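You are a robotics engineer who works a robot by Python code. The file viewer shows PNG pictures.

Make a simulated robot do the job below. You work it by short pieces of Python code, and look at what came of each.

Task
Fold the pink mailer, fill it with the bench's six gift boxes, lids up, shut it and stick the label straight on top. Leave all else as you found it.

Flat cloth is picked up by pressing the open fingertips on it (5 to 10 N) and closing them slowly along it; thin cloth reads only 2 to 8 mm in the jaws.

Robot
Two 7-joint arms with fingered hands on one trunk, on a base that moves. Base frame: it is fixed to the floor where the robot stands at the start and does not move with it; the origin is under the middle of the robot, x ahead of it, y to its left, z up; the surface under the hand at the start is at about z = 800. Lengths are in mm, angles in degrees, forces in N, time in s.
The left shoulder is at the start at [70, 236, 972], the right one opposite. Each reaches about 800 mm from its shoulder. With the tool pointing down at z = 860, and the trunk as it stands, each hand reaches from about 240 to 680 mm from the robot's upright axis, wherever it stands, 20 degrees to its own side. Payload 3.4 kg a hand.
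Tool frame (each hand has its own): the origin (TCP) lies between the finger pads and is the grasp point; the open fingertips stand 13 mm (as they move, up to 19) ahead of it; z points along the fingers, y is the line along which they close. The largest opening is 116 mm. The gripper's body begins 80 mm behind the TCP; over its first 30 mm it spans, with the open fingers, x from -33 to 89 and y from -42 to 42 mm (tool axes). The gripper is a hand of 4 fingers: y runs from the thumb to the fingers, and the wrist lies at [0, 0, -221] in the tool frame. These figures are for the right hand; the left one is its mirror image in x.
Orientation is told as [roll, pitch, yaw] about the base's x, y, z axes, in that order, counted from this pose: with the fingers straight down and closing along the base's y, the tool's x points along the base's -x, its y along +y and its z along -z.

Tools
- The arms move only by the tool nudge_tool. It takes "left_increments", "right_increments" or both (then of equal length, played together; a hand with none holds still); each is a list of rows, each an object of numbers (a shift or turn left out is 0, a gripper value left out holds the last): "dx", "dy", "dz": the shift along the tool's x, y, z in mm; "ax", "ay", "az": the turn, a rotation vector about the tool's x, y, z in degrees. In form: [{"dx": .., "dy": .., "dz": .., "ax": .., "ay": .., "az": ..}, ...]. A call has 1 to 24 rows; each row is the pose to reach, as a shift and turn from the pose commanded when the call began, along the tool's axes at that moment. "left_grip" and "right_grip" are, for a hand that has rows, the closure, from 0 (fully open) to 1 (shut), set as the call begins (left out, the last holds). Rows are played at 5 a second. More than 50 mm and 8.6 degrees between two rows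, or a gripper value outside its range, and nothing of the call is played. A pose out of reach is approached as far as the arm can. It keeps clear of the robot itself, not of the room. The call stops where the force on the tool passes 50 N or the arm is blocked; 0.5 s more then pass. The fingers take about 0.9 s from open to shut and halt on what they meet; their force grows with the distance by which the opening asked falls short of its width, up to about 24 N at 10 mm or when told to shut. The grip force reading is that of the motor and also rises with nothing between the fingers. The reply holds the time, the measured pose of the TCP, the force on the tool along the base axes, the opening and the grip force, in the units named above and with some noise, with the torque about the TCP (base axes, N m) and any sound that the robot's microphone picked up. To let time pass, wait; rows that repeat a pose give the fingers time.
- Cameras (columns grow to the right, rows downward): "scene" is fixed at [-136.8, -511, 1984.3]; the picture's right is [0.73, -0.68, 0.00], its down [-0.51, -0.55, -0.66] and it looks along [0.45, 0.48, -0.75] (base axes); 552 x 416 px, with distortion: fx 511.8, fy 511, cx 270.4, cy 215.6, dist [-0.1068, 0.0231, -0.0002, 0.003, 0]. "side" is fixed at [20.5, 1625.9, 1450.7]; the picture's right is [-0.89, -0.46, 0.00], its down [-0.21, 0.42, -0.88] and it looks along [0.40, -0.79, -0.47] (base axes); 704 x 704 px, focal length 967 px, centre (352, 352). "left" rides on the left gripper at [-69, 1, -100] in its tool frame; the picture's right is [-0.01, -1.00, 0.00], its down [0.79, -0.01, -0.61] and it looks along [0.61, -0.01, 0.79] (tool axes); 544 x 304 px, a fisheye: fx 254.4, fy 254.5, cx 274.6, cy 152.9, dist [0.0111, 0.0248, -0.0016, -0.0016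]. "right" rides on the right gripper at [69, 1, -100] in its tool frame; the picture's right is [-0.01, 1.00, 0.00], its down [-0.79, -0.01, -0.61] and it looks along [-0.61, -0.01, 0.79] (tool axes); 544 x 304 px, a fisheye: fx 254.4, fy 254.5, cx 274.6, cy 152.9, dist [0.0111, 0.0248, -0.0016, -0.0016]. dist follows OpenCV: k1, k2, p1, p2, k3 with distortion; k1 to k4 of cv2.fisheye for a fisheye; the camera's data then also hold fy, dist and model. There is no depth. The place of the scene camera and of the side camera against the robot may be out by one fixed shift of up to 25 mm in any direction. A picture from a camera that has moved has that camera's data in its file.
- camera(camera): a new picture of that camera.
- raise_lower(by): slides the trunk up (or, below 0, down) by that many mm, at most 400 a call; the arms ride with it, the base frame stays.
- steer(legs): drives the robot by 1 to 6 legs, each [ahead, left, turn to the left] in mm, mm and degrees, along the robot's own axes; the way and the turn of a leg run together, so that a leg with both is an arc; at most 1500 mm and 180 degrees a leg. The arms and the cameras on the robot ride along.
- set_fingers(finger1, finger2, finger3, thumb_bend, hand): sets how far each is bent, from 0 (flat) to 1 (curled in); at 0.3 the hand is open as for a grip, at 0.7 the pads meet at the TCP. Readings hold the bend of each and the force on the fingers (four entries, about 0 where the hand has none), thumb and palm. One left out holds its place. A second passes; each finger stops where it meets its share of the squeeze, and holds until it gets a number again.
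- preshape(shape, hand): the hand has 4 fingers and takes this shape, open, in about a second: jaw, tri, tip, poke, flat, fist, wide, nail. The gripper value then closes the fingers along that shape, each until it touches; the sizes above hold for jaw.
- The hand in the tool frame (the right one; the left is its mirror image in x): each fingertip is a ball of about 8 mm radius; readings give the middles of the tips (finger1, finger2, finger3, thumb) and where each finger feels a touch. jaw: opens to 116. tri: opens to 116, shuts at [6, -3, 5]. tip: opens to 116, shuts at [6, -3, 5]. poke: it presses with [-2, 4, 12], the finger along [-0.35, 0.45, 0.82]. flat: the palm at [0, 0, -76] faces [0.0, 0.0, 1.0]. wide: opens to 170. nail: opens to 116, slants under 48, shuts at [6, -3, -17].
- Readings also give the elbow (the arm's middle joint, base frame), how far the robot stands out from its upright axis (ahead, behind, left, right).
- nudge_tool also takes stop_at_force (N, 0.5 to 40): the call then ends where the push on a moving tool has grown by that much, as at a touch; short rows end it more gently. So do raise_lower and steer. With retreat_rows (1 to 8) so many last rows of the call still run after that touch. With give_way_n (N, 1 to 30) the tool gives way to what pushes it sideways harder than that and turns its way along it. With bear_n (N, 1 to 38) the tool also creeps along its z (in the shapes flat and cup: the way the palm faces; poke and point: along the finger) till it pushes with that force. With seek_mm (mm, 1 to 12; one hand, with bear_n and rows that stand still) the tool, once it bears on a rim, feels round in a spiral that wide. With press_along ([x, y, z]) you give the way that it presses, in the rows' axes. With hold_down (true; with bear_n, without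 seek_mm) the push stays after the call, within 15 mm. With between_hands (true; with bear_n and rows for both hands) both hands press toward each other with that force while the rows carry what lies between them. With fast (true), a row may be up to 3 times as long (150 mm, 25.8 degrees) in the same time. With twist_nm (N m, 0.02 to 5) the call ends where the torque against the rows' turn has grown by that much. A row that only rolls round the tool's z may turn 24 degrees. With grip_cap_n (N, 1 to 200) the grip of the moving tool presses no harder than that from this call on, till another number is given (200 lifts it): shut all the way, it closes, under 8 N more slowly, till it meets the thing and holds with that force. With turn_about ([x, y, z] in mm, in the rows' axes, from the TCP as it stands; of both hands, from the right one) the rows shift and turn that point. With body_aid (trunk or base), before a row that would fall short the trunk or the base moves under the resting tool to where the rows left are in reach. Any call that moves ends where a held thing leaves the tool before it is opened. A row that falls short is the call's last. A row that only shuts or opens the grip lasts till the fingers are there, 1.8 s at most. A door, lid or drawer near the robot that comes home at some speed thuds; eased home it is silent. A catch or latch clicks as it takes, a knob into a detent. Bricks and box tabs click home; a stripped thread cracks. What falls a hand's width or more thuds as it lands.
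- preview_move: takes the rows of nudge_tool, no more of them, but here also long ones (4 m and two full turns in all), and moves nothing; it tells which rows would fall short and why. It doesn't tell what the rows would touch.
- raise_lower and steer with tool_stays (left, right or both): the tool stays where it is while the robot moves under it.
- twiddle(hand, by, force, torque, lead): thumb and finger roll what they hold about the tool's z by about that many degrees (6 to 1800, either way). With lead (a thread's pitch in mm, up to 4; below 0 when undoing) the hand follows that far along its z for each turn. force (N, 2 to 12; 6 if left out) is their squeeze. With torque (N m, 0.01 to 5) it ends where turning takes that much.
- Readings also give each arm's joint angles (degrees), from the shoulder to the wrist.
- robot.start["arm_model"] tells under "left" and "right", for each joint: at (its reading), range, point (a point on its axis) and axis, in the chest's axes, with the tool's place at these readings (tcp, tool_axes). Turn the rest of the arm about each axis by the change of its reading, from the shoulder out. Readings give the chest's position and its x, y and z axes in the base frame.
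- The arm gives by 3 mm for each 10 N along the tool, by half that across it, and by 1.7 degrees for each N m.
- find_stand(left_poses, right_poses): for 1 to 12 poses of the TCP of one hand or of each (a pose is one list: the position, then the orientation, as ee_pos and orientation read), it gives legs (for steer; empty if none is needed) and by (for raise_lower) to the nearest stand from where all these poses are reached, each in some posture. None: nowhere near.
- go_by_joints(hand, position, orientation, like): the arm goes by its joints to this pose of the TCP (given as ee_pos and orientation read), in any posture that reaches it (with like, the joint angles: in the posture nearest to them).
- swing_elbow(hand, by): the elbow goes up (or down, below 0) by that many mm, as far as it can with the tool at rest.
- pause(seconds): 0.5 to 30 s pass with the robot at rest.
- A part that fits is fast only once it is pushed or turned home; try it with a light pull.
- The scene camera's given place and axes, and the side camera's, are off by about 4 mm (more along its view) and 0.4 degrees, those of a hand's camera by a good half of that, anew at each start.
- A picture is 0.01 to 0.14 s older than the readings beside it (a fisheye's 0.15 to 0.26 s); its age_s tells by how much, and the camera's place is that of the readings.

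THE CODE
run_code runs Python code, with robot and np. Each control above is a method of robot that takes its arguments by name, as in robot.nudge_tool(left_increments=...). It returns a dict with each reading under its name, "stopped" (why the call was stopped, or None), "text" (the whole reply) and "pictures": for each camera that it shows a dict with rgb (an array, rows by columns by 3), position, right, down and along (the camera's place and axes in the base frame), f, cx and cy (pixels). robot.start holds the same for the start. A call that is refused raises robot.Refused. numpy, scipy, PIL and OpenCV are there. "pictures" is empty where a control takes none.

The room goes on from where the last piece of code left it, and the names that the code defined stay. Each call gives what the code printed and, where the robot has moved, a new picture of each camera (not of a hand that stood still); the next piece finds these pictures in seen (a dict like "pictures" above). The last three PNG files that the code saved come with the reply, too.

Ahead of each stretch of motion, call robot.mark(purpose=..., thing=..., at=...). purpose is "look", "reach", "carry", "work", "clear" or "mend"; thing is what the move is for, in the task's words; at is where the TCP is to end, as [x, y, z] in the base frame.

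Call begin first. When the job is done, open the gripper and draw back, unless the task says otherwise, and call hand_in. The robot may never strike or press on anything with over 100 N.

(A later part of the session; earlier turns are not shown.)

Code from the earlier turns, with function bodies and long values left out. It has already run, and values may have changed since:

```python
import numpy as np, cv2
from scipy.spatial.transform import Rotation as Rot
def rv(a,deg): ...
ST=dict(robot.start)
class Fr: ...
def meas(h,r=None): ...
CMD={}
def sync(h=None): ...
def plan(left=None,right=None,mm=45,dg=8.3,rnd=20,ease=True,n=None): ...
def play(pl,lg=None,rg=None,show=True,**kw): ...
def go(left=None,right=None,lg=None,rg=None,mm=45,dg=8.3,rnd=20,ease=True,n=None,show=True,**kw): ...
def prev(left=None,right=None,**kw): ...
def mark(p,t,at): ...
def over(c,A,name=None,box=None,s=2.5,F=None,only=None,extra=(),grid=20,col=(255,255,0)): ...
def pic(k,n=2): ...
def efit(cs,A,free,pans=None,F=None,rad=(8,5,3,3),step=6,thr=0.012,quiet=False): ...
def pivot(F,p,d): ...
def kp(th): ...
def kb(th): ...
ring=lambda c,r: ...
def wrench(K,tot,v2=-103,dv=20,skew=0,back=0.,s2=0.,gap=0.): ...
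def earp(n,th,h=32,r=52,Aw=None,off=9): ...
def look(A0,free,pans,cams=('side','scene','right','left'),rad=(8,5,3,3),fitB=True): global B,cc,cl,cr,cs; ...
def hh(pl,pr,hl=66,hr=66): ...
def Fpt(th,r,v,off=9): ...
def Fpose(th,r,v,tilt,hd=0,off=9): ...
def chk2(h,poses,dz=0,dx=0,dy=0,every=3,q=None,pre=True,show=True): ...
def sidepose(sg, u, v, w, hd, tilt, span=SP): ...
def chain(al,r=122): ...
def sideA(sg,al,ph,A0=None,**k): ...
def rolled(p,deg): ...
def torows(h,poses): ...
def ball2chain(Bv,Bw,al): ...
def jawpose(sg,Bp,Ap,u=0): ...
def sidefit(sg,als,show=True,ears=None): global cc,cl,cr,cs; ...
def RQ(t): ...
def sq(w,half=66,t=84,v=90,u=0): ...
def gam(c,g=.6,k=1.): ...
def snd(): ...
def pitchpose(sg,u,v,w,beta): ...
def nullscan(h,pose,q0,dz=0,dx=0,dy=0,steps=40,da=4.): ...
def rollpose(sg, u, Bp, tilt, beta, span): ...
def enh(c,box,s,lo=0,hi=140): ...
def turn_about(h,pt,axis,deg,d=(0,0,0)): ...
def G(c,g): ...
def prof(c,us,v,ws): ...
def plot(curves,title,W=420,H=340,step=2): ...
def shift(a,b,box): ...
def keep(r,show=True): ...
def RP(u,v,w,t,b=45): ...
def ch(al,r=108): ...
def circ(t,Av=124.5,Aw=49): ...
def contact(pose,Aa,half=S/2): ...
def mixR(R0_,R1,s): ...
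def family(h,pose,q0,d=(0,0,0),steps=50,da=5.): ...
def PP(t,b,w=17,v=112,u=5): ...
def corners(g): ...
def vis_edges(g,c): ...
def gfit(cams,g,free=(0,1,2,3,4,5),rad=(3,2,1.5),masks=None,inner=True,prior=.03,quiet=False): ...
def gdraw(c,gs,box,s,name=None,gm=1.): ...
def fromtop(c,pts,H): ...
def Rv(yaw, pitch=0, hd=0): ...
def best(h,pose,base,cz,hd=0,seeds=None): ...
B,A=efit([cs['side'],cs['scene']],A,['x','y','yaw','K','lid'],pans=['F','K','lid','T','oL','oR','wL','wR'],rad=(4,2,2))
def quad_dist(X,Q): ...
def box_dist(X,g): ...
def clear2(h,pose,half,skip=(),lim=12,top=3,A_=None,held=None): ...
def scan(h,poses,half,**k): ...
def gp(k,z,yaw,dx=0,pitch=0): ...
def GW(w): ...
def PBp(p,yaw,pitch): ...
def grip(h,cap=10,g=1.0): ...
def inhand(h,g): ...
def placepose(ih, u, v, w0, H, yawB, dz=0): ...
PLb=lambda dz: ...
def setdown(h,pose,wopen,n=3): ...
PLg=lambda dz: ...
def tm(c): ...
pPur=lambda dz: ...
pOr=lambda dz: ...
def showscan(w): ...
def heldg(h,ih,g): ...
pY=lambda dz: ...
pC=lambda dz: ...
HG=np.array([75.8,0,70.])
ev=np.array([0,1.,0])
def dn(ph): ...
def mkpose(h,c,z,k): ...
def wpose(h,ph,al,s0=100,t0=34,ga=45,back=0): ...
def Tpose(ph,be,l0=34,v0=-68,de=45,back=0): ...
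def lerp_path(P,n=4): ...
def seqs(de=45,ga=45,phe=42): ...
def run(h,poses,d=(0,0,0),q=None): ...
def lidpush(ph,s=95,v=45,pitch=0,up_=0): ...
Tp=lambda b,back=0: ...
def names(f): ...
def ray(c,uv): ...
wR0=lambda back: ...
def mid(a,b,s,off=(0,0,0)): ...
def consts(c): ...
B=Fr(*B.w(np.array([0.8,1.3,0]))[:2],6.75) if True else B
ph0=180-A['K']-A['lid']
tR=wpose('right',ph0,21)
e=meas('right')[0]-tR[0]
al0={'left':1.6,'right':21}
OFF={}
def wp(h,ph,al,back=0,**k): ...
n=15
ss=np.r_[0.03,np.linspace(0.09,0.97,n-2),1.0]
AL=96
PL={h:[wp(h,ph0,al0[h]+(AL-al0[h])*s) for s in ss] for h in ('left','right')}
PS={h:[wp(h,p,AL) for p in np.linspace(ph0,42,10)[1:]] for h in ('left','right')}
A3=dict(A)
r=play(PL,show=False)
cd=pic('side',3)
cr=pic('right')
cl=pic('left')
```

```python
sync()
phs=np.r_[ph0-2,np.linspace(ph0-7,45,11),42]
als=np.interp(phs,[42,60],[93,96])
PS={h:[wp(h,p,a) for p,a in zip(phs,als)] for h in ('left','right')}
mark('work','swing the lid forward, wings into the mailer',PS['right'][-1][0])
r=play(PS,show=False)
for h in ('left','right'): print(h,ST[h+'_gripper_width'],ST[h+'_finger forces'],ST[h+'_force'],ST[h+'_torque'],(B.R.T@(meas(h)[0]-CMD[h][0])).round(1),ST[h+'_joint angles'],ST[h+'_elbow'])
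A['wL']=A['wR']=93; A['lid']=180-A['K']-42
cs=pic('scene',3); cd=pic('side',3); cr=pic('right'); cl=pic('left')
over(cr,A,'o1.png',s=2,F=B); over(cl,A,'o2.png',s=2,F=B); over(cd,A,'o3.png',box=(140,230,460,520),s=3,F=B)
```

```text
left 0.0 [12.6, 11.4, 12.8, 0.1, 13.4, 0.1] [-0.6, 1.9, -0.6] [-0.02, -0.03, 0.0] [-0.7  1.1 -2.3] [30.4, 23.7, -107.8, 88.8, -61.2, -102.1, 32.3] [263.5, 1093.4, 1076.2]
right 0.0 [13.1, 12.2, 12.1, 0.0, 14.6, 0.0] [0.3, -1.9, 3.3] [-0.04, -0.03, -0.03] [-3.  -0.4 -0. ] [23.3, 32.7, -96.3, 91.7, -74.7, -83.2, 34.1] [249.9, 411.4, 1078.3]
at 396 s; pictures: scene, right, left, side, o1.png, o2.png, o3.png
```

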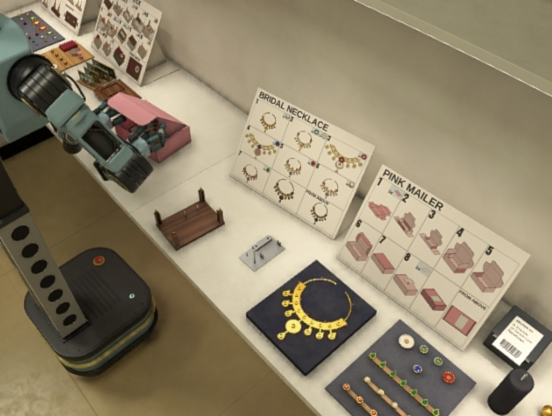

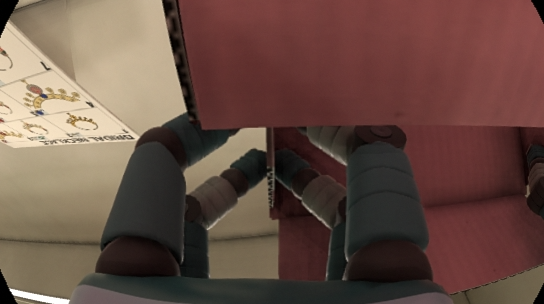

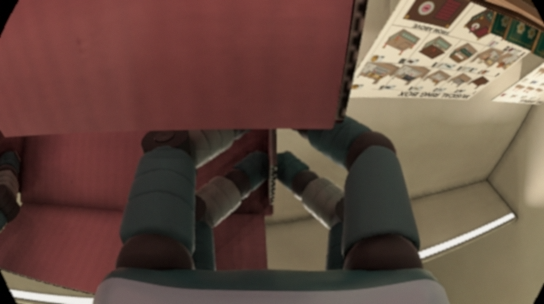

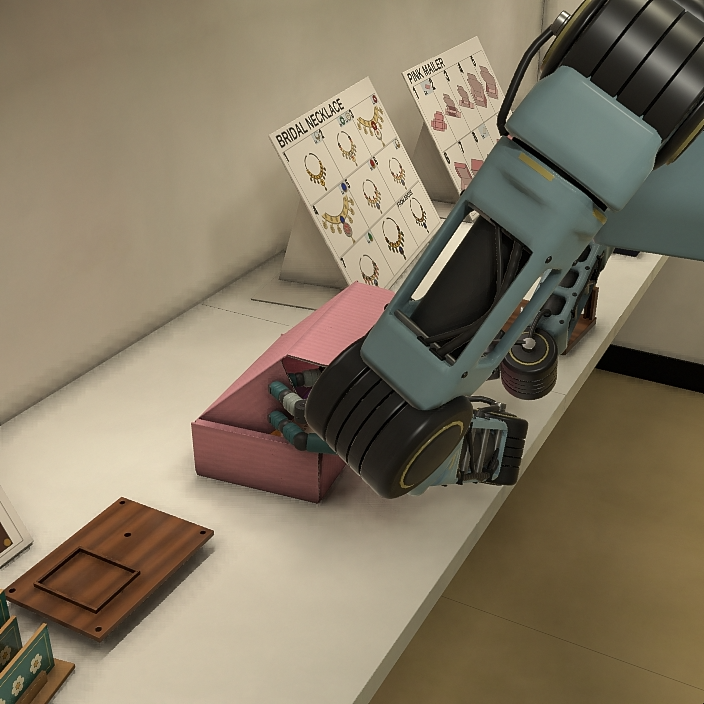

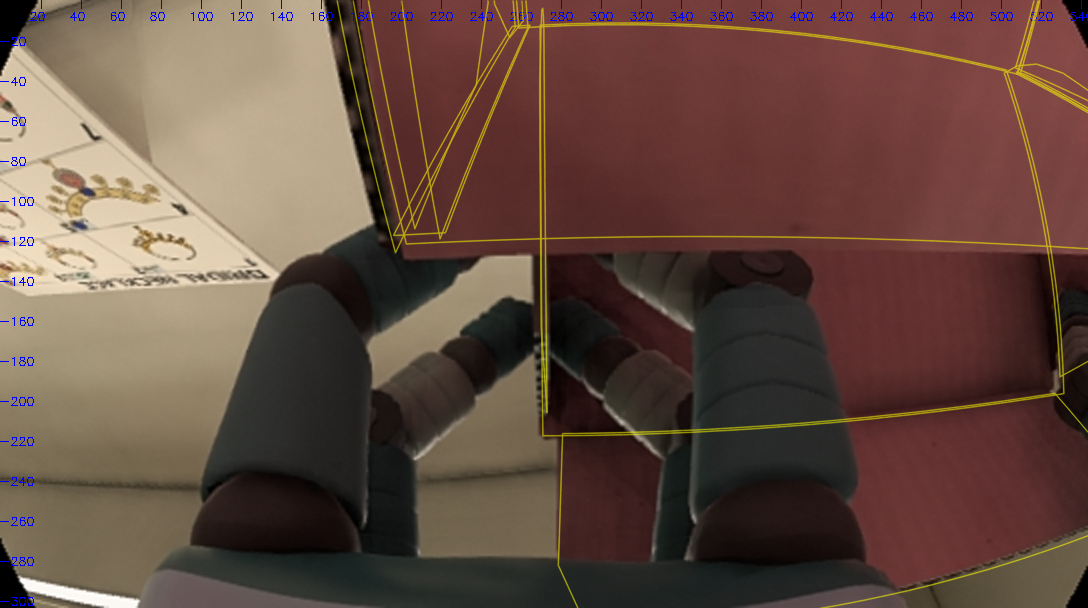

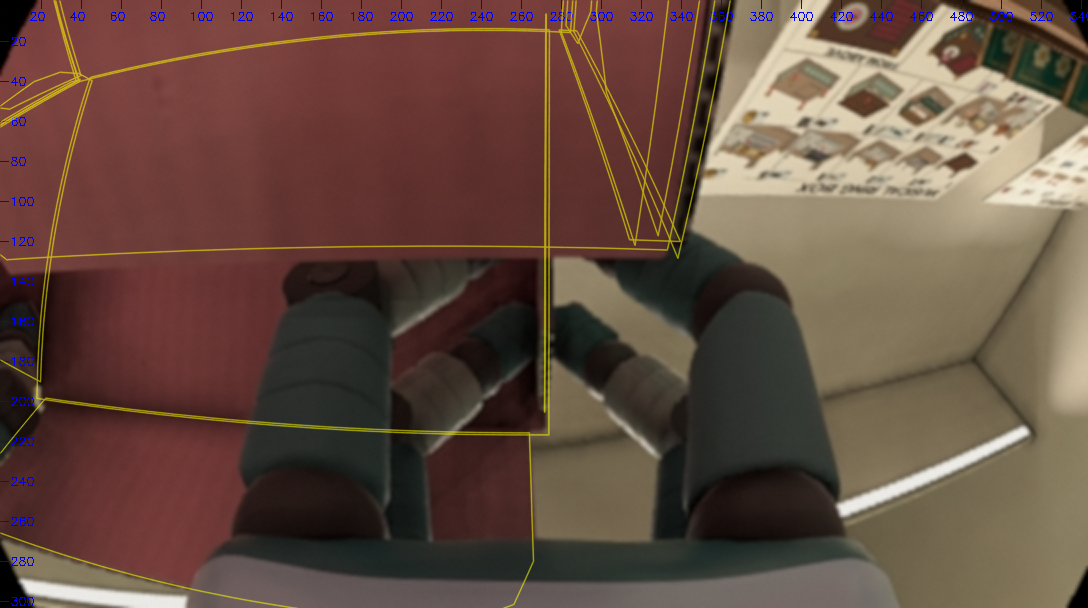

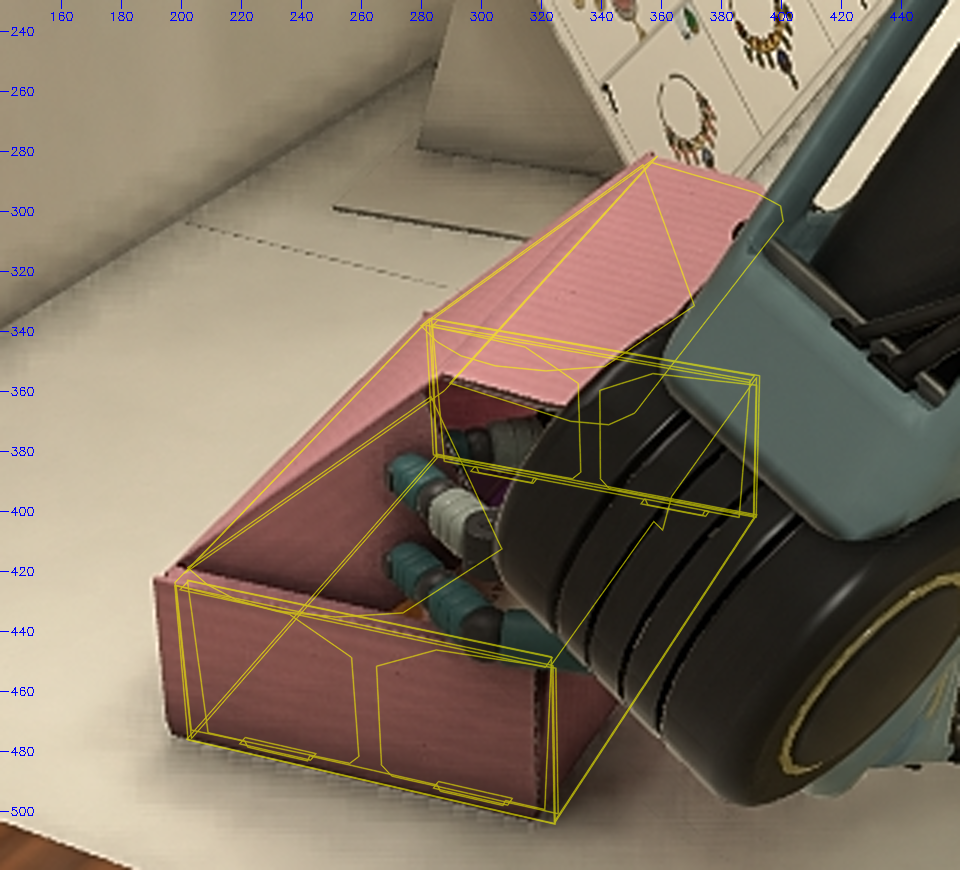

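```python
F0=Fr(*B.w(np.array([3,0,0]))[:2],6.2); F0.o[2]=800
F2,A2=efit([cs,cd],A,['x','y','yaw','lid','T'],pans=['oL','oR','lid','T'],F=F0,rad=(5,3,2))
print(B.l(F2.o),F2.yaw)
over(cs,A2,'o1.png',box=(95,80,205,175),s=8,F=F2); over(cd,A2,'o3.png',box=(170,260,420,520),s=4,F=F2)
```

```text
fit {'x': 525.3, 'y': 780.8, 'yaw': 5.9, 'lid': 48.4, 'T': 46.3} n [171, 142] med 0.28
[4.26384711 0.31287215 0.        ] 5.947700367656684
at 396 s; pictures: o1.png, o3.png
```

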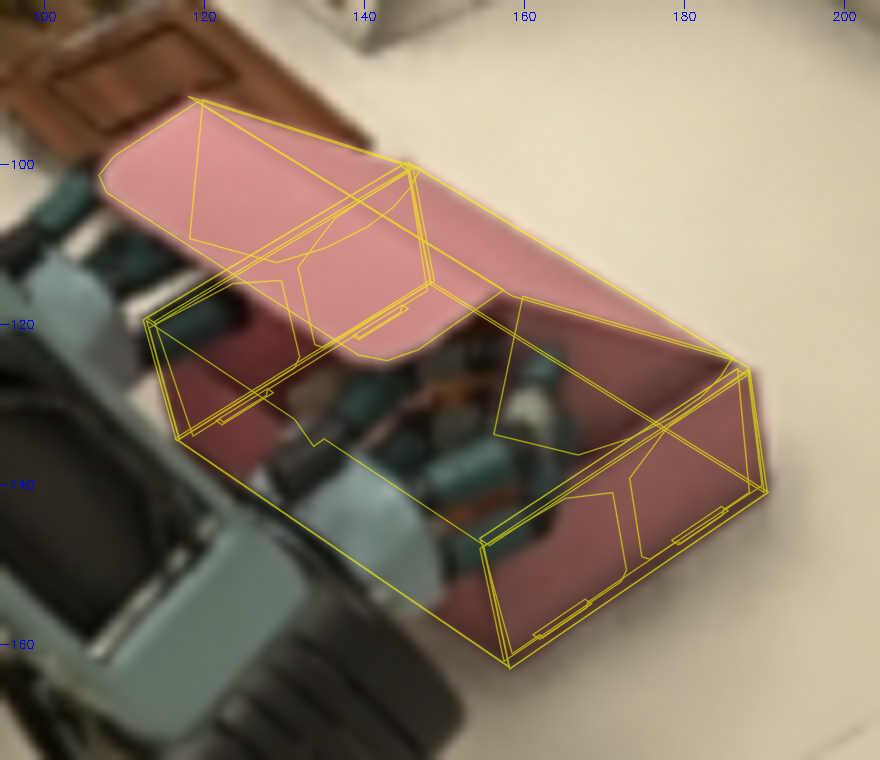

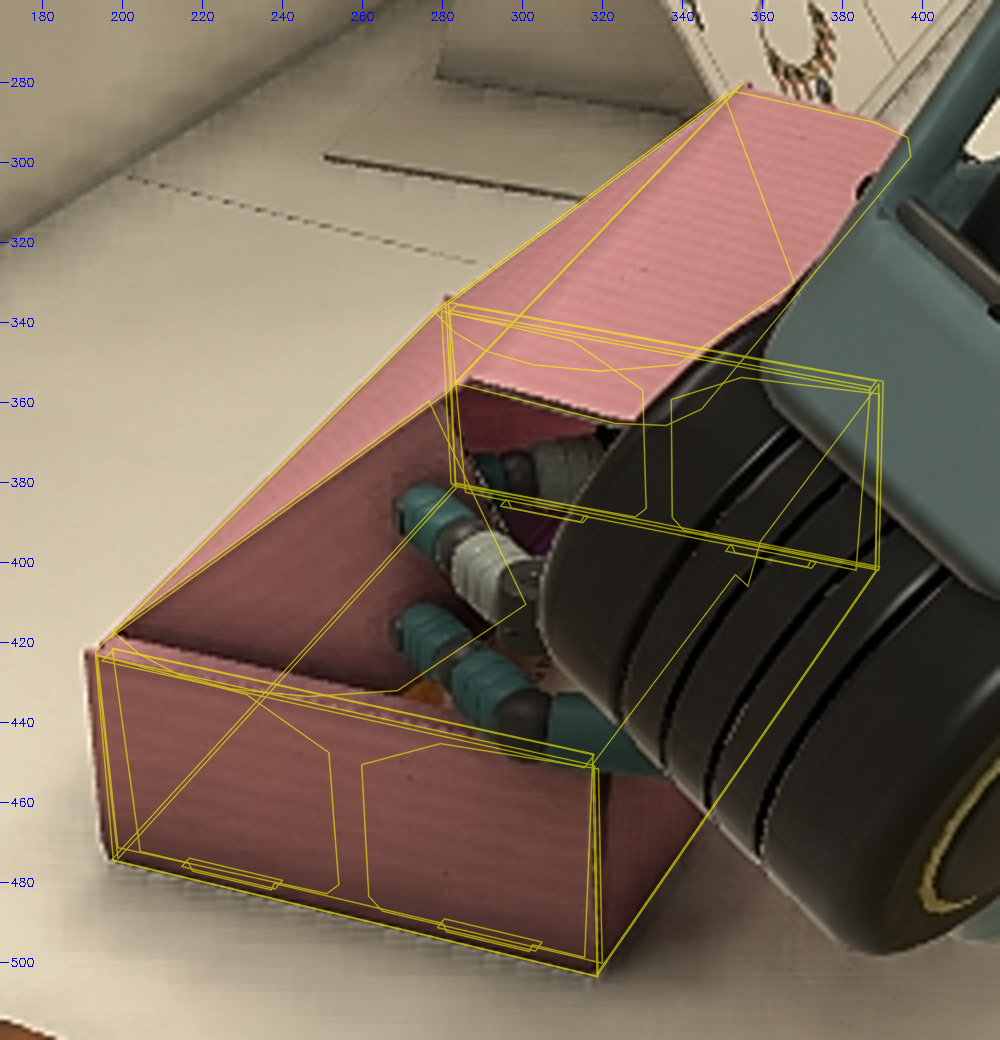

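```python
B=F2; A=dict(A2); A['T']=47.5; ph1=180-A['K']-A['lid']; print(ph1,B.o)
def Lpose(p,pitch,yaw=0):
    # left hand, camera toward the robot, fingers pitched forward
    R=rv((0,0,1),B.yaw+yaw)@rv((0,1,0),-pitch)@Rv(180,0) ; return (B.w(np.array(p,float)),R)
def Rpose(p,pitch,yaw=0):
    R=rv((0,0,1),B.yaw+yaw)@rv((0,1,0),-pitch)@Rv(0,0) ; return (B.w(np.array(p,float)),R)
print((B.R.T@Lpose([0,0,0],45)[1]).round(2)); print((B.R.T@meas('left')[1]).round(2), B.l(meas('left')[0]))
def lidpush(ph,s=95,v=45,up_=0):
    d,n=dn(ph); c=HG+s*d-(9.25+up_)*n+v*ev
    return Lpose(c+np.array([19,0,5.]),0)
sync('left'); P,R=CMD['left']; p0=B.l(P)
Lw=[(P-R[:,2]*25+B.R@np.array([0,2,1.]),R),Lpose(p0+[-46,12,4],88,-3),Lpose([-72,180,135],62,-8),Lpose([-30,165,200],25,-6),Lpose([20,80,200],3),lidpush(ph1,up_=22)]
print([B.l(p[0]).round() for p in Lw])
pl=plan(left=Lw,mm=22,dg=7,rnd=14); print(len(pl['left']))
showscan(scan('left',pl['left'],20,lim=15))
prev(left=Lw,mm=22,dg=7,rnd=14)
e,m,s6,o=run('left',pl['left']); print(e,m,s6,[x[2].round().astype(int).tolist() for x in o[1::2]])
```

```text
42.68556304529136 [525.3025652  780.75676362 800.        ]
[[ 0.71 -0.    0.71]
 [-0.   -1.   -0.  ]
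 [ 0.71 -0.   -0.71]]
[[-0.06  0.06  1.  ]
 [ 0.04 -1.    0.06]
 [ 1.    0.04  0.06]] [-30.36144743 102.34021653 111.        ]
[array([-55., 103., 111.]), array([-76., 114., 115.]), array([-72., 180., 135.]), array([-30., 165., 200.]), array([ 20.,  80., 200.]), array([ 46.,  45., 162.])]
20
{'wL': (9.8, 'f1_0', 1), 'F': (10.8, 'f1_9', 0), 'oL': (13.4, 'th_0', 0), 'T': (8.7, 'f2_7', 4), 'lid': (13.6, 'f1_0', 13)}
20 rows; every row is in reach
left fingertips at the last pose, as now bent (base frame): [[551.0, 822.0, 960.0], [589.0, 825.0, 960.0], [587.0, 839.0, 960.0], [549.0, 835.0, 960.0]]
3.6782828017245607e-13 2.4719361122742782 62.921734474872125 [[-3, 27, -71, 94, -91, -78, 25], [-9, 41, -66, 113, -79, -68, 15], [-11, 53, -60, 128, -57, -63, 4], [-5, 58, -55, 139, -27, -67, -11], [7, 55, -49, 142, 4, -79, -25], [24, 49, -48, 136, 29, -93, -29], [45, 41, -61, 122, 46, -97, -23], [63, 33, -74, 105, 63, -94, -19], [70, 25, -83, 90, 71, -87, -21], [72, 20, -88, 82, 74, -84, -24]]
at 396 s; pictures: scene, side
```

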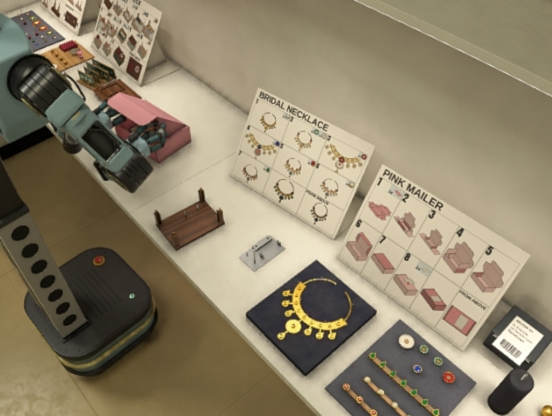

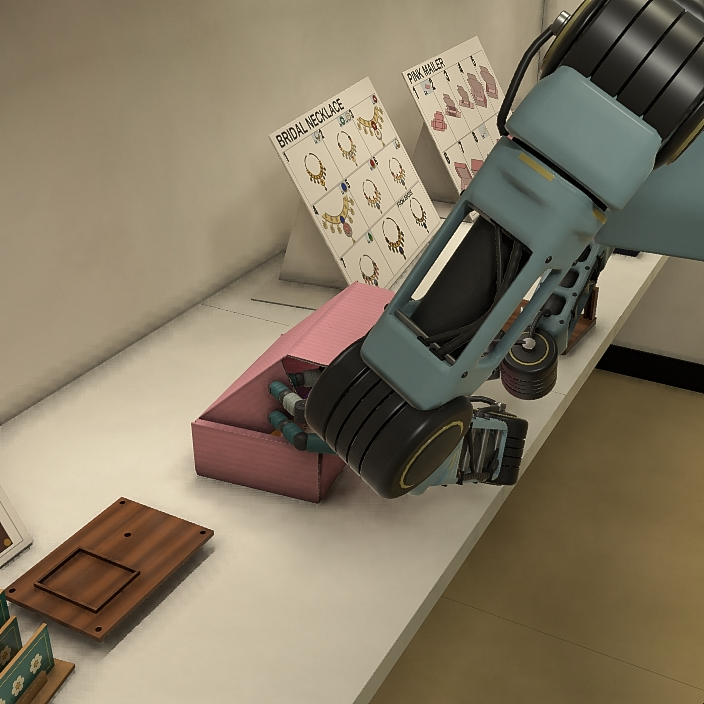

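```python
Lw=[(P-R[:,2]*25+B.R@np.array([0,2,1.]),R),Lpose(p0+[-46,14,3],89,-3),Lpose([-62,186,122],68,-6),Lpose([-5,188,175],34,-6),Lpose([30,110,195],8),lidpush(ph1,up_=24)]
pl=plan(left=Lw,mm=22,dg=7,rnd=14); print(len(pl['left']))
w=scan('left',pl['left'],20,lim=15); showscan(w)
e,m,s6,o=run('left',pl['left']); print(e,m,s6)
pr=robot.preview_move(left_increments=torows('left',pl['left'])); print(pr['text'][:200])
if min(v[0] for v in w.values())>6 and 'every row' in pr['text']:
    mark('clear','let go of the left wing',P)
    r=play({'left':[CMD['left']]},lg=GW(24),show=False); print(ST['left_gripper_width'],ST['left_finger forces'],ST['right_force'],ST['right_torque'])
    mark('reach','top of the mailer lid',Lw[-1][0])
    r=play(pl,show=False); sync('left'); print(r['stopped'],B.l(CMD['left'][0]),ST['left_joint angles'],ST['left_force'],ST['right_force'],ST['right_torque'])
    cs=pic('scene',3); cd=pic('side',3); cl=pic('left')
    over(cs,A,'o1.png',box=(95,80,205,175),s=8,F=B); over(cl,A,'o2.png',s=2,F=B); over(cd,A,'o3.png',box=(170,260,420,520),s=4,F=B)
```

```text
19
{'wL': (9.4, 'f1_0', 1), 'F': (10.8, 'f1_9', 0), 'oL': (13.4, 'th_0', 0), 'T': (13.5, 'f2_7', 4)}
5.472109210391195e-13 7.397869389253827 61.92975442189997
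every row is in reach
left fingertips at the last pose, as now bent (base frame): [[552.0, 822.0, 961.0], [590.0, 825.0, 961.0], [588.0, 839.0, 961.0], [551.0, 835.0, 961.0]]
27.0 [0.1, 0.0, 0.0, 0.1, 0.0, 0.1] [-0.5, -1.6, 1.8] [-0.06, -0.03, -0.02]
None [ 50.68876216  45.53596031 165.8       ] [69.4, 19.8, -82.9, 81.2, 70.8, -87.1, -24.7] [-0.8, -0.4, -0.1] [0.8, -1.1, 2.6] [-0.09, -0.07, 0.0]
at 402 s; pictures: scene, left, side, o1.png, o2.png, o3.png
```

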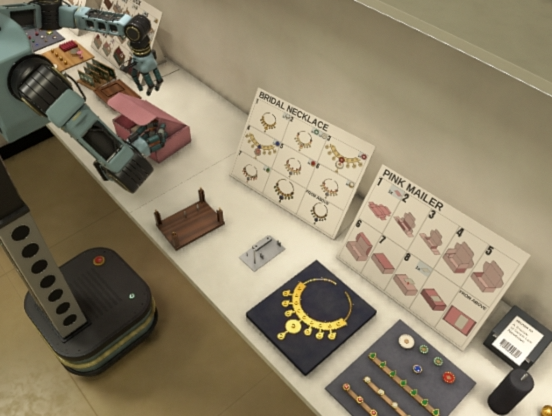

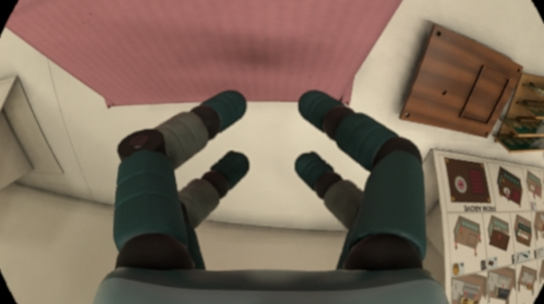

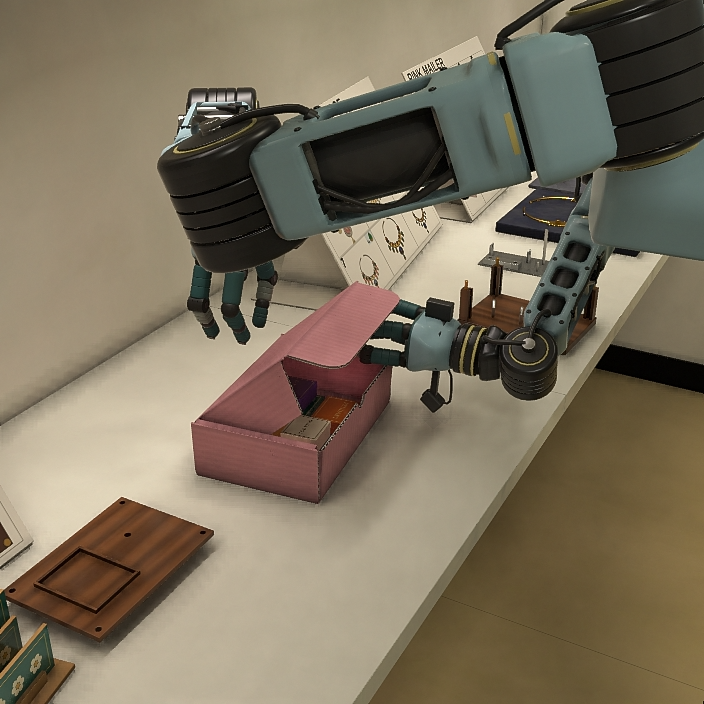

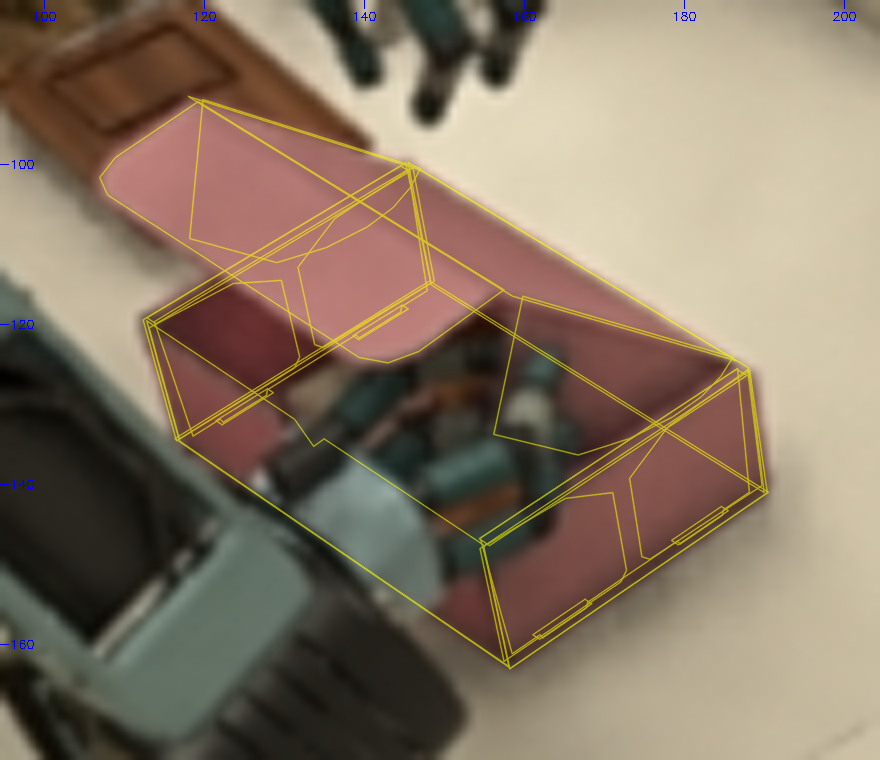

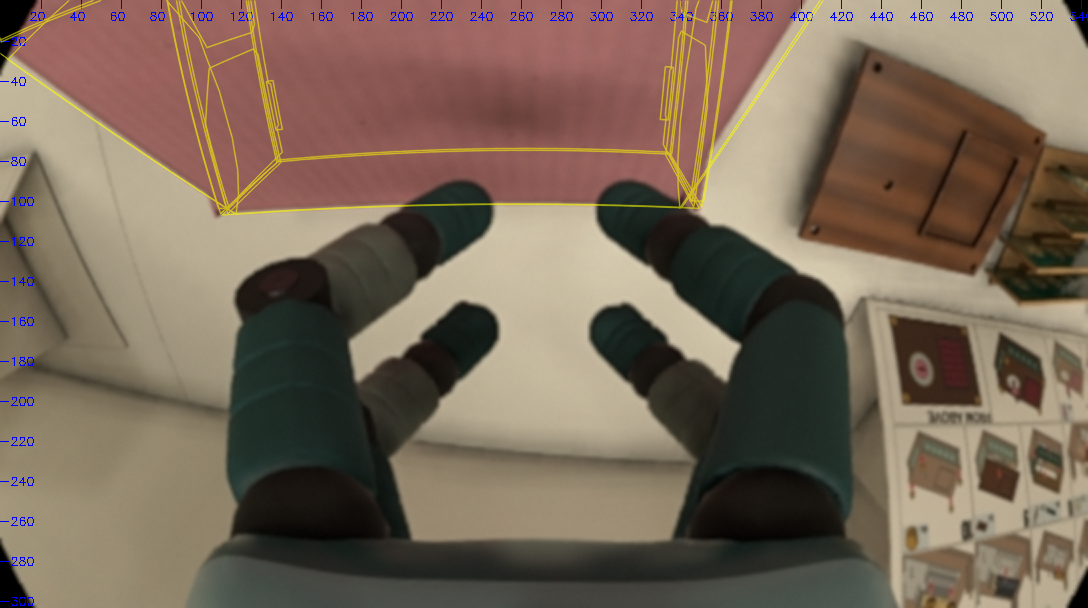

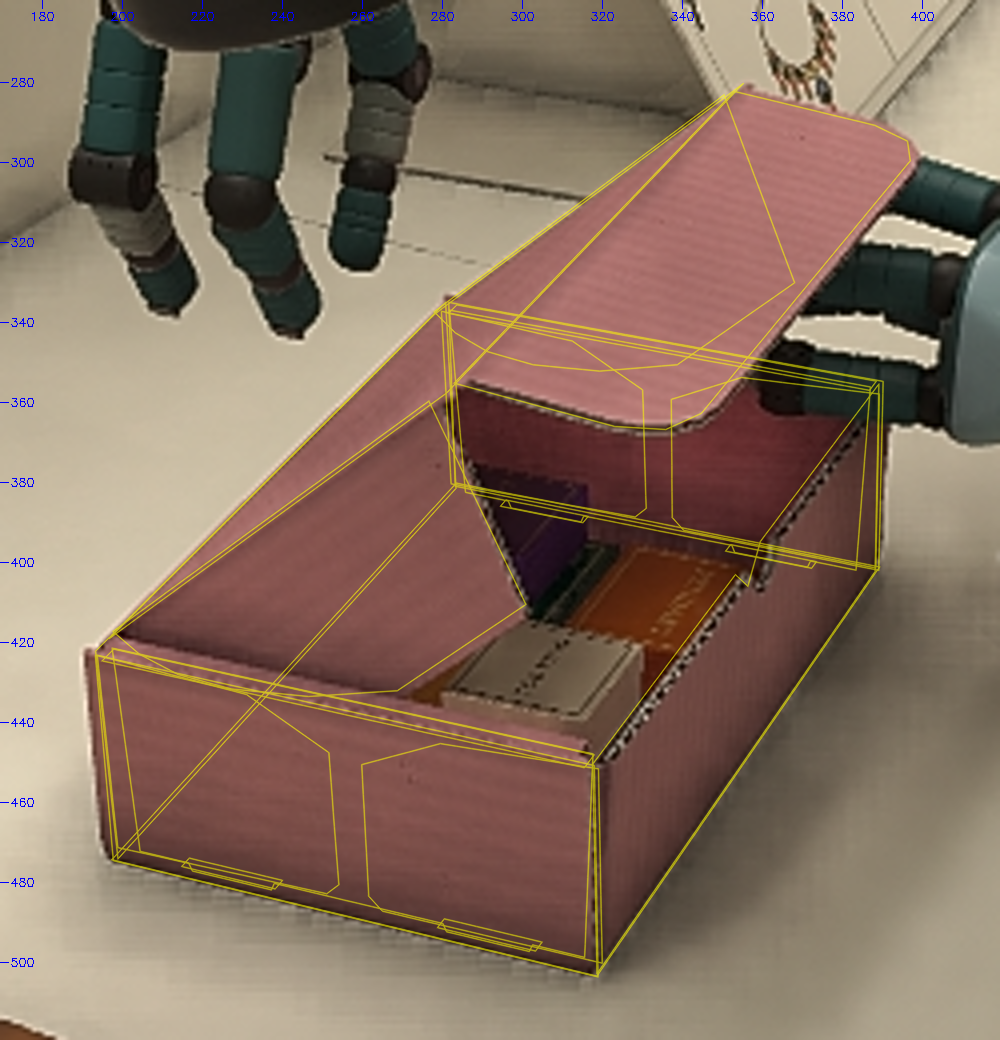

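```python
def Tpush(ph,be,l,v=-5,pitch=91,off=0):
    d,n=dn(ph); b=np.radians(be); e=np.cos(b)*d+np.sin(b)*n; m=-np.sin(b)*d+np.cos(b)*n
    c=HG+144.5*d+l*e-(9.25+off)*m+v*ev
    R=Rpose([0,0,0],pitch)[1]; return (B.w(c)-R@np.array([19,0,5.]),R)
def Ttip(ph,be):
    d,n=dn(ph); b=np.radians(be); return HG+144.5*d+62*(np.cos(b)*d+np.sin(b)*n)
sync('right'); P,R=CMD['right']; p0=B.l(P); print(p0,(B.R.T@R).round(2))
Rw=[(P-R[:,2]*25+B.R@np.array([0,-2,1.]),R),Rpose([-88,-100,116],91),Rpose([-118,-75,140],88),Rpose([-116,-30,200],84),Tpush(ph1,47.5,56,pitch=82,off=8)]
print([B.l(p[0]).round() for p in Rw],Ttip(ph1,47.5))
plR=plan(right=Rw,mm=20,dg=7,rnd=14); print(len(plR['right']))
showscan(scan('right',plR['right'],20,lim=15))
KEY=np.array([[ph1,47.5,53,82],[41,60,51,85],[39,75,49,88],[36,90,46,90],[33,101,44,91],[29,108,42,91],[24,108,38,91],[19,104,29,91]])
for k in KEY: print(k,Ttip(k[0],k[1]).round(1),B.l(Tpush(k[0],k[1],k[2],pitch=k[3])[0]).round(1))
allR=plR['right']+[Tpush(k[0],k[1],k[2],pitch=k[3]) for k in KEY]
e,m,s6,o=run('right',allR); print(e,m,s6,[x[2].round().astype(int).tolist() for x in o[1::3]])
idx=np.unique(np.linspace(0,len(allR)-1,24).round().astype(int))
print(robot.preview_move(right_increments=torows('right',[allR[i] for i in idx]))['text'][:400])
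```

```text
[ -30.75196475 -105.03564391  110.9       ] [[ 0.05  0.03  1.  ]
 [ 0.04  1.   -0.03]
 [-1.    0.04  0.05]]
[array([ -56., -106.,  111.]), array([ -88., -100.,  116.]), array([-118.,  -75.,  140.]), array([-116.,  -30.,  200.]), array([-90.,  -5., 200.])] [-92.2010955    0.         162.76371732]
12
{'wR': (8.1, 'f2_0', 0), 'F': (10.8, 'f1_8', 0), 'oR': (14.3, 'th_0', 0), 'T': (6.6, 'f2_0', 4)}
[42.68556305 47.5        53.         82.        ] [-92.2   0.  162.8] [-86.3  -5.  192.2]
[41. 60. 51. 85.] [-91.9   0.  144.6] [-87.8  -5.  176.3]
[39. 75. 49. 88.] [-86.7   0.  124.5] [-85.9  -5.  158.8]
[36. 90. 46. 90.] [-77.5   0.  104.8] [-80.6  -5.  142.2]
[ 33. 101.  44.  91.] [-68.6   0.   91.2] [-75.8  -5.  130.3]
[ 29. 108.  42.  91.] [-62.4   0.   79.2] [-73.   -5.  119.5]
[ 24. 108.  38.  91.] [-62.7   0.   67.1] [-74.7  -5.  110.9]
[ 19. 104.  29.  91.] [-66.2   0.   55.3] [-77.9  -5.  107.9]
5.695721595806916e-13 24.86938442409364 65.31709282818285 [[2, 33, -75, 95, -91, -72, 30], [-7, 35, -73, 106, -92, -71, 20], [-11, 32, -71, 116, -89, -69, 6], [-11, 23, -69, 118, -83, -66, -6], [-9, 21, -69, 110, -87, -66, 1], [-4, 18, -71, 93, -96, -68, 17], [-3, 16, -72, 87, -97, -70, 22]]
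every row is in reach
right fingertips at the last pose, as now bent (base frame): [[454.0, 777.0, 888.0], [454.0, 778.0, 926.0], [455.0, 764.0, 926.0], [456.0, 764.0, 888.0]]
at 402 s; pictures: scene, side
```

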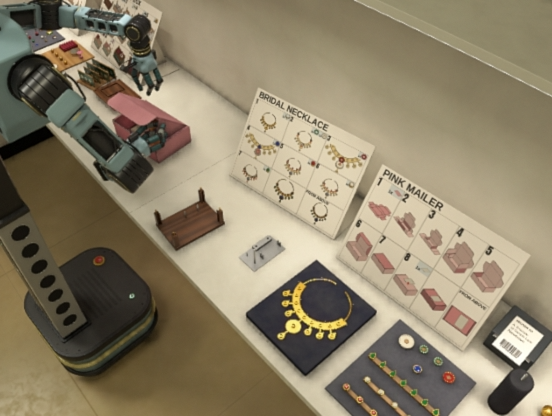

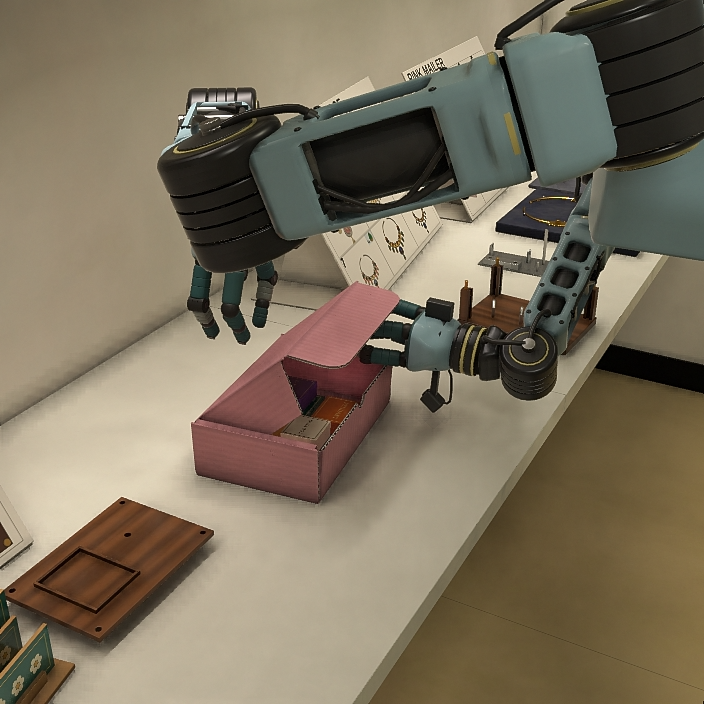

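```python
tL=lidpush(ph1,v=25,up_=1.0)
mark('reach','top of the mailer lid',tL[0])
r=go(left=[tL],n=4,show=False); print(B.l(meas('left')[0]).round(1),B.l(tL[0]).round(1),ST['left_force'],ST['left_finger forces'],ST['right_force'])
mark('clear','let go of the right wing',P)
r=play({'right':[CMD['right']]},rg=GW(24),show=False); print(ST['right_gripper_width'],ST['right_finger forces'],ST['left_force'],ST['left_finger forces'])
sync('right')
Rw=[(P-R[:,2]*25+B.R@np.array([0,-2,1.]),R),Rpose([-88,-100,116],91),Rpose([-121,-75,138],88),Rpose([-119,-30,203],84),Tpush(ph1,47.5,56,pitch=82,off=9)]
mark('reach','tuck flap',Rw[-1][0])
r=go(right=Rw,mm=20,dg=7,rnd=14,show=False); sync('right'); print(r['stopped'],B.l(CMD['right'][0]).round(1),ST['right_force'],ST['left_force'],ST['left_finger forces'],ST['right_fingertips'],ST['left_fingertips'])
cs=pic('scene',3); cd=pic('side',3); cl=pic('left'); cr=pic('right')
over(cr,A,'o1.png',s=2,F=B); over(cl,A,'o2.png',s=2,F=B); over(cd,A,'o3.png',box=(170,260,420,520),s=4,F=B)
```

```text
[ 30.3  24.1 146.3] [ 31.9  25.  146.9] [0.4, -0.1, 0.7] [0.1, 0.0, 0.0, 0.1, 0.0, 0.0] [0.4, 0.1, 2.3]
25.8 [0.0, 0.0, 0.0, 0.0, 0.1, 0.1] [-0.2, -0.5, 1.8] [0.1, 0.0, 0.0, 0.0, 1.9, 0.1]
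None [-89.9  -4.8 199.9] [0.1, -0.6, 0.3] [2.0, -0.3, 1.0] [0.3, 0.1, 0.0, 0.1, 1.3, 0.0] [[19.0, 19.0, 4.1], [-19.2, 19.7, 3.7], [-18.2, -20.0, 3.5], [18.4, -19.2, 3.4]] [[-18.9, 21.4, 5.0], [18.8, 19.3, 4.1], [19.0, -21.2, 3.8], [-19.6, -20.2, 5.4]]
at 408 s; pictures: scene, right, left, side, o1.png, o2.png, o3.png
```

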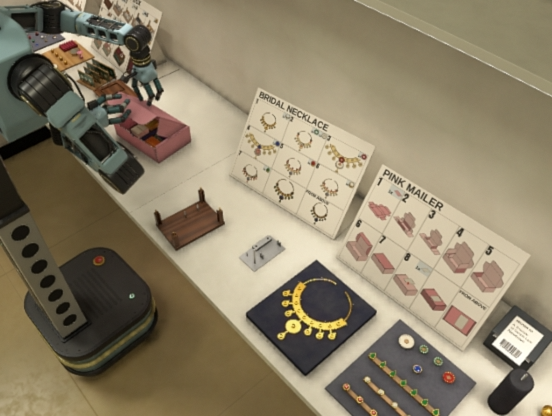

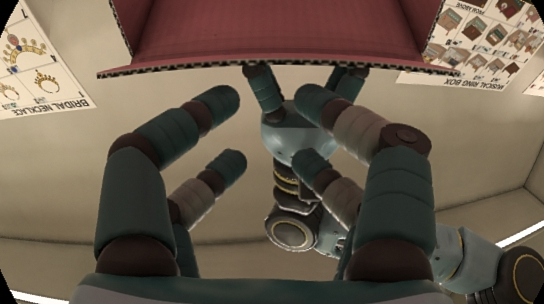

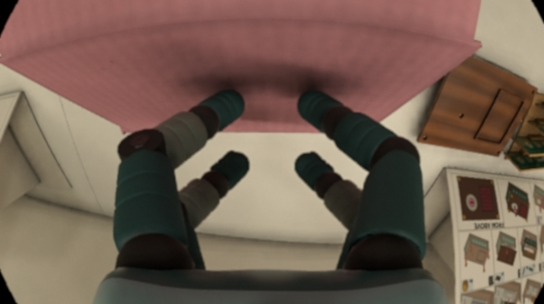

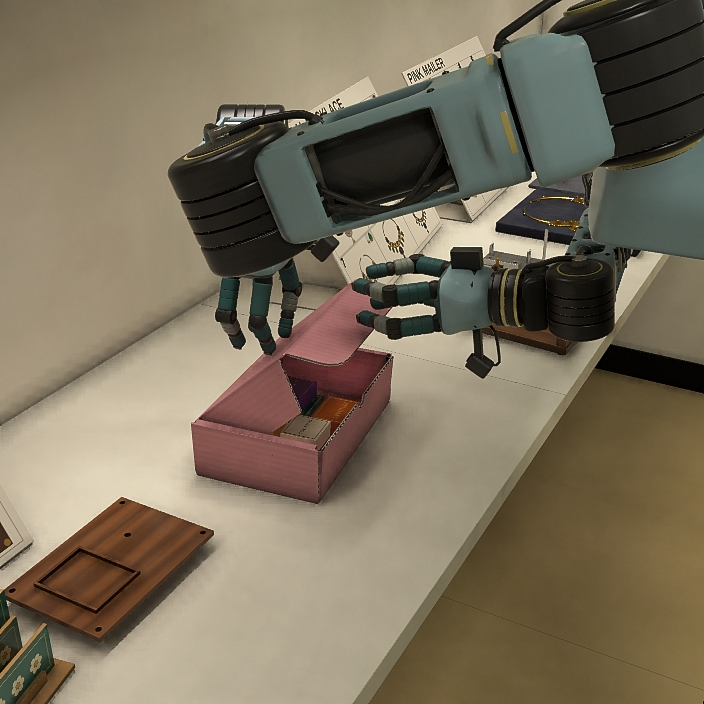

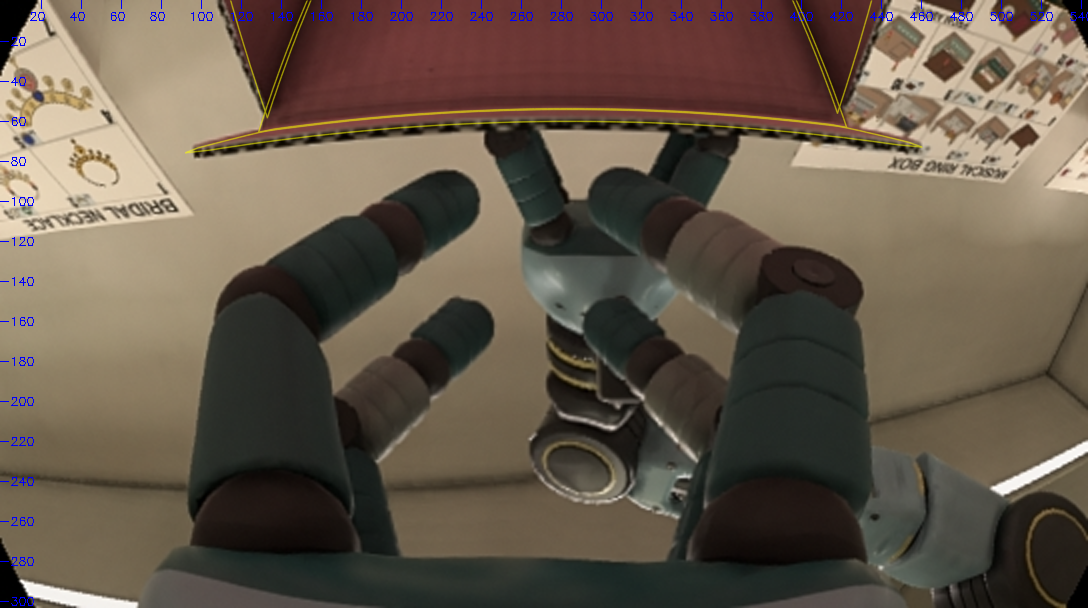

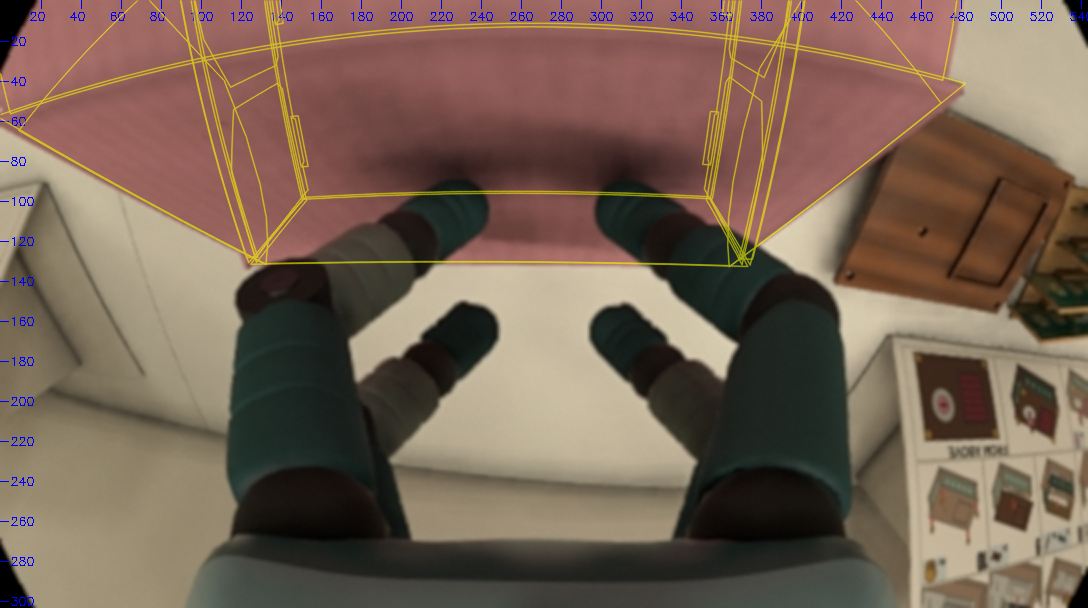

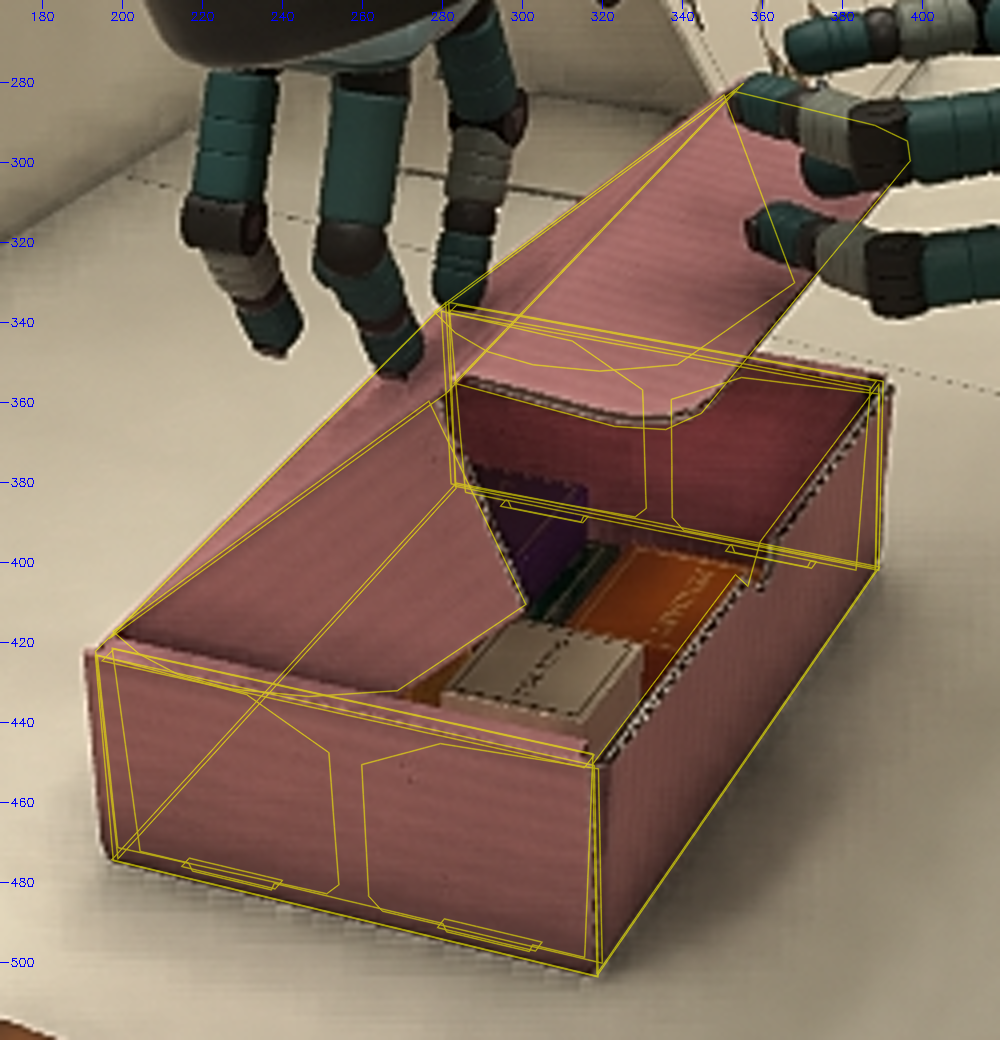

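```python
def Tpush(ph,be,l,v=-5,pitch=91,off=0):
    d,n=dn(ph); b=np.radians(be); e=np.cos(b)*d+np.sin(b)*n; m=-np.sin(b)*d+np.cos(b)*n
    c=HG+144.5*d+l*e-(9.25+off)*m+v*ev
    R=Rpose([0,0,0],pitch)[1]; return (B.w(c)-R@np.array([19,0,3.8]),R)
sync()
KEY=np.array([[43,47.5,54,82],[41.5,60,52,85],[39.5,75,49.5,88],[37,90,46.5,90],[34,101,44,91],[29.5,108,42,91]])
ts=np.r_[0,np.linspace(0.5,4.75,12),5]
K=np.array([np.interp(ts,np.arange(len(KEY)),KEY[:,j]) for j in range(4)]).T
pl={'left':[lidpush(k[0],v=25,up_=0) for k in K],'right':[Tpush(k[0],k[1],k[2],pitch=k[3]) for k in K]}
mark('work','bend the tuck flap in and lower the lid',pl['right'][-1][0])
r=play(pl,show=False)
for h in ('left','right'): print(h,ST[h+'_finger forces'],ST[h+'_force'],(B.R.T@(meas(h)[0]-CMD[h][0])).round(1),ST[h+'_fingertips'])
A['lid']=180-A['K']-29.5; A['T']=108; A['wL']=A['wR']=89
cs=pic('scene',3); cd=pic('side',3); cl=pic('left'); cr=pic('right')
over(cr,A,'o1.png',s=2,F=B); over(cs,A,'o2.png',box=(95,80,205,175),s=8,F=B); over(cd,A,'o3.png',box=(170,280,420,520),s=4,F=B)
```

```text
left [1.4, 0.0, 0.0, 0.0, 2.9, 0.0] [2.7, -0.1, 3.2] [-0.3  0.3  0.9] [[-19.0, 16.1, 2.8], [18.4, 17.9, 4.5], [18.4, -17.2, 3.4], [-19.3, -17.0, 4.0]]
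right [3.3, 0.1, 0.0, 0.0, 1.0, 0.1] [-4.5, -2.0, 0.6] [-3.1 -0.5  1.1] [[19.6, 18.6, 4.2], [-19.2, 19.7, 3.7], [-18.2, -20.0, 3.5], [18.3, -20.6, 5.2]]
at 411 s; pictures: scene, right, left, side, o1.png, o2.png, o3.png
```

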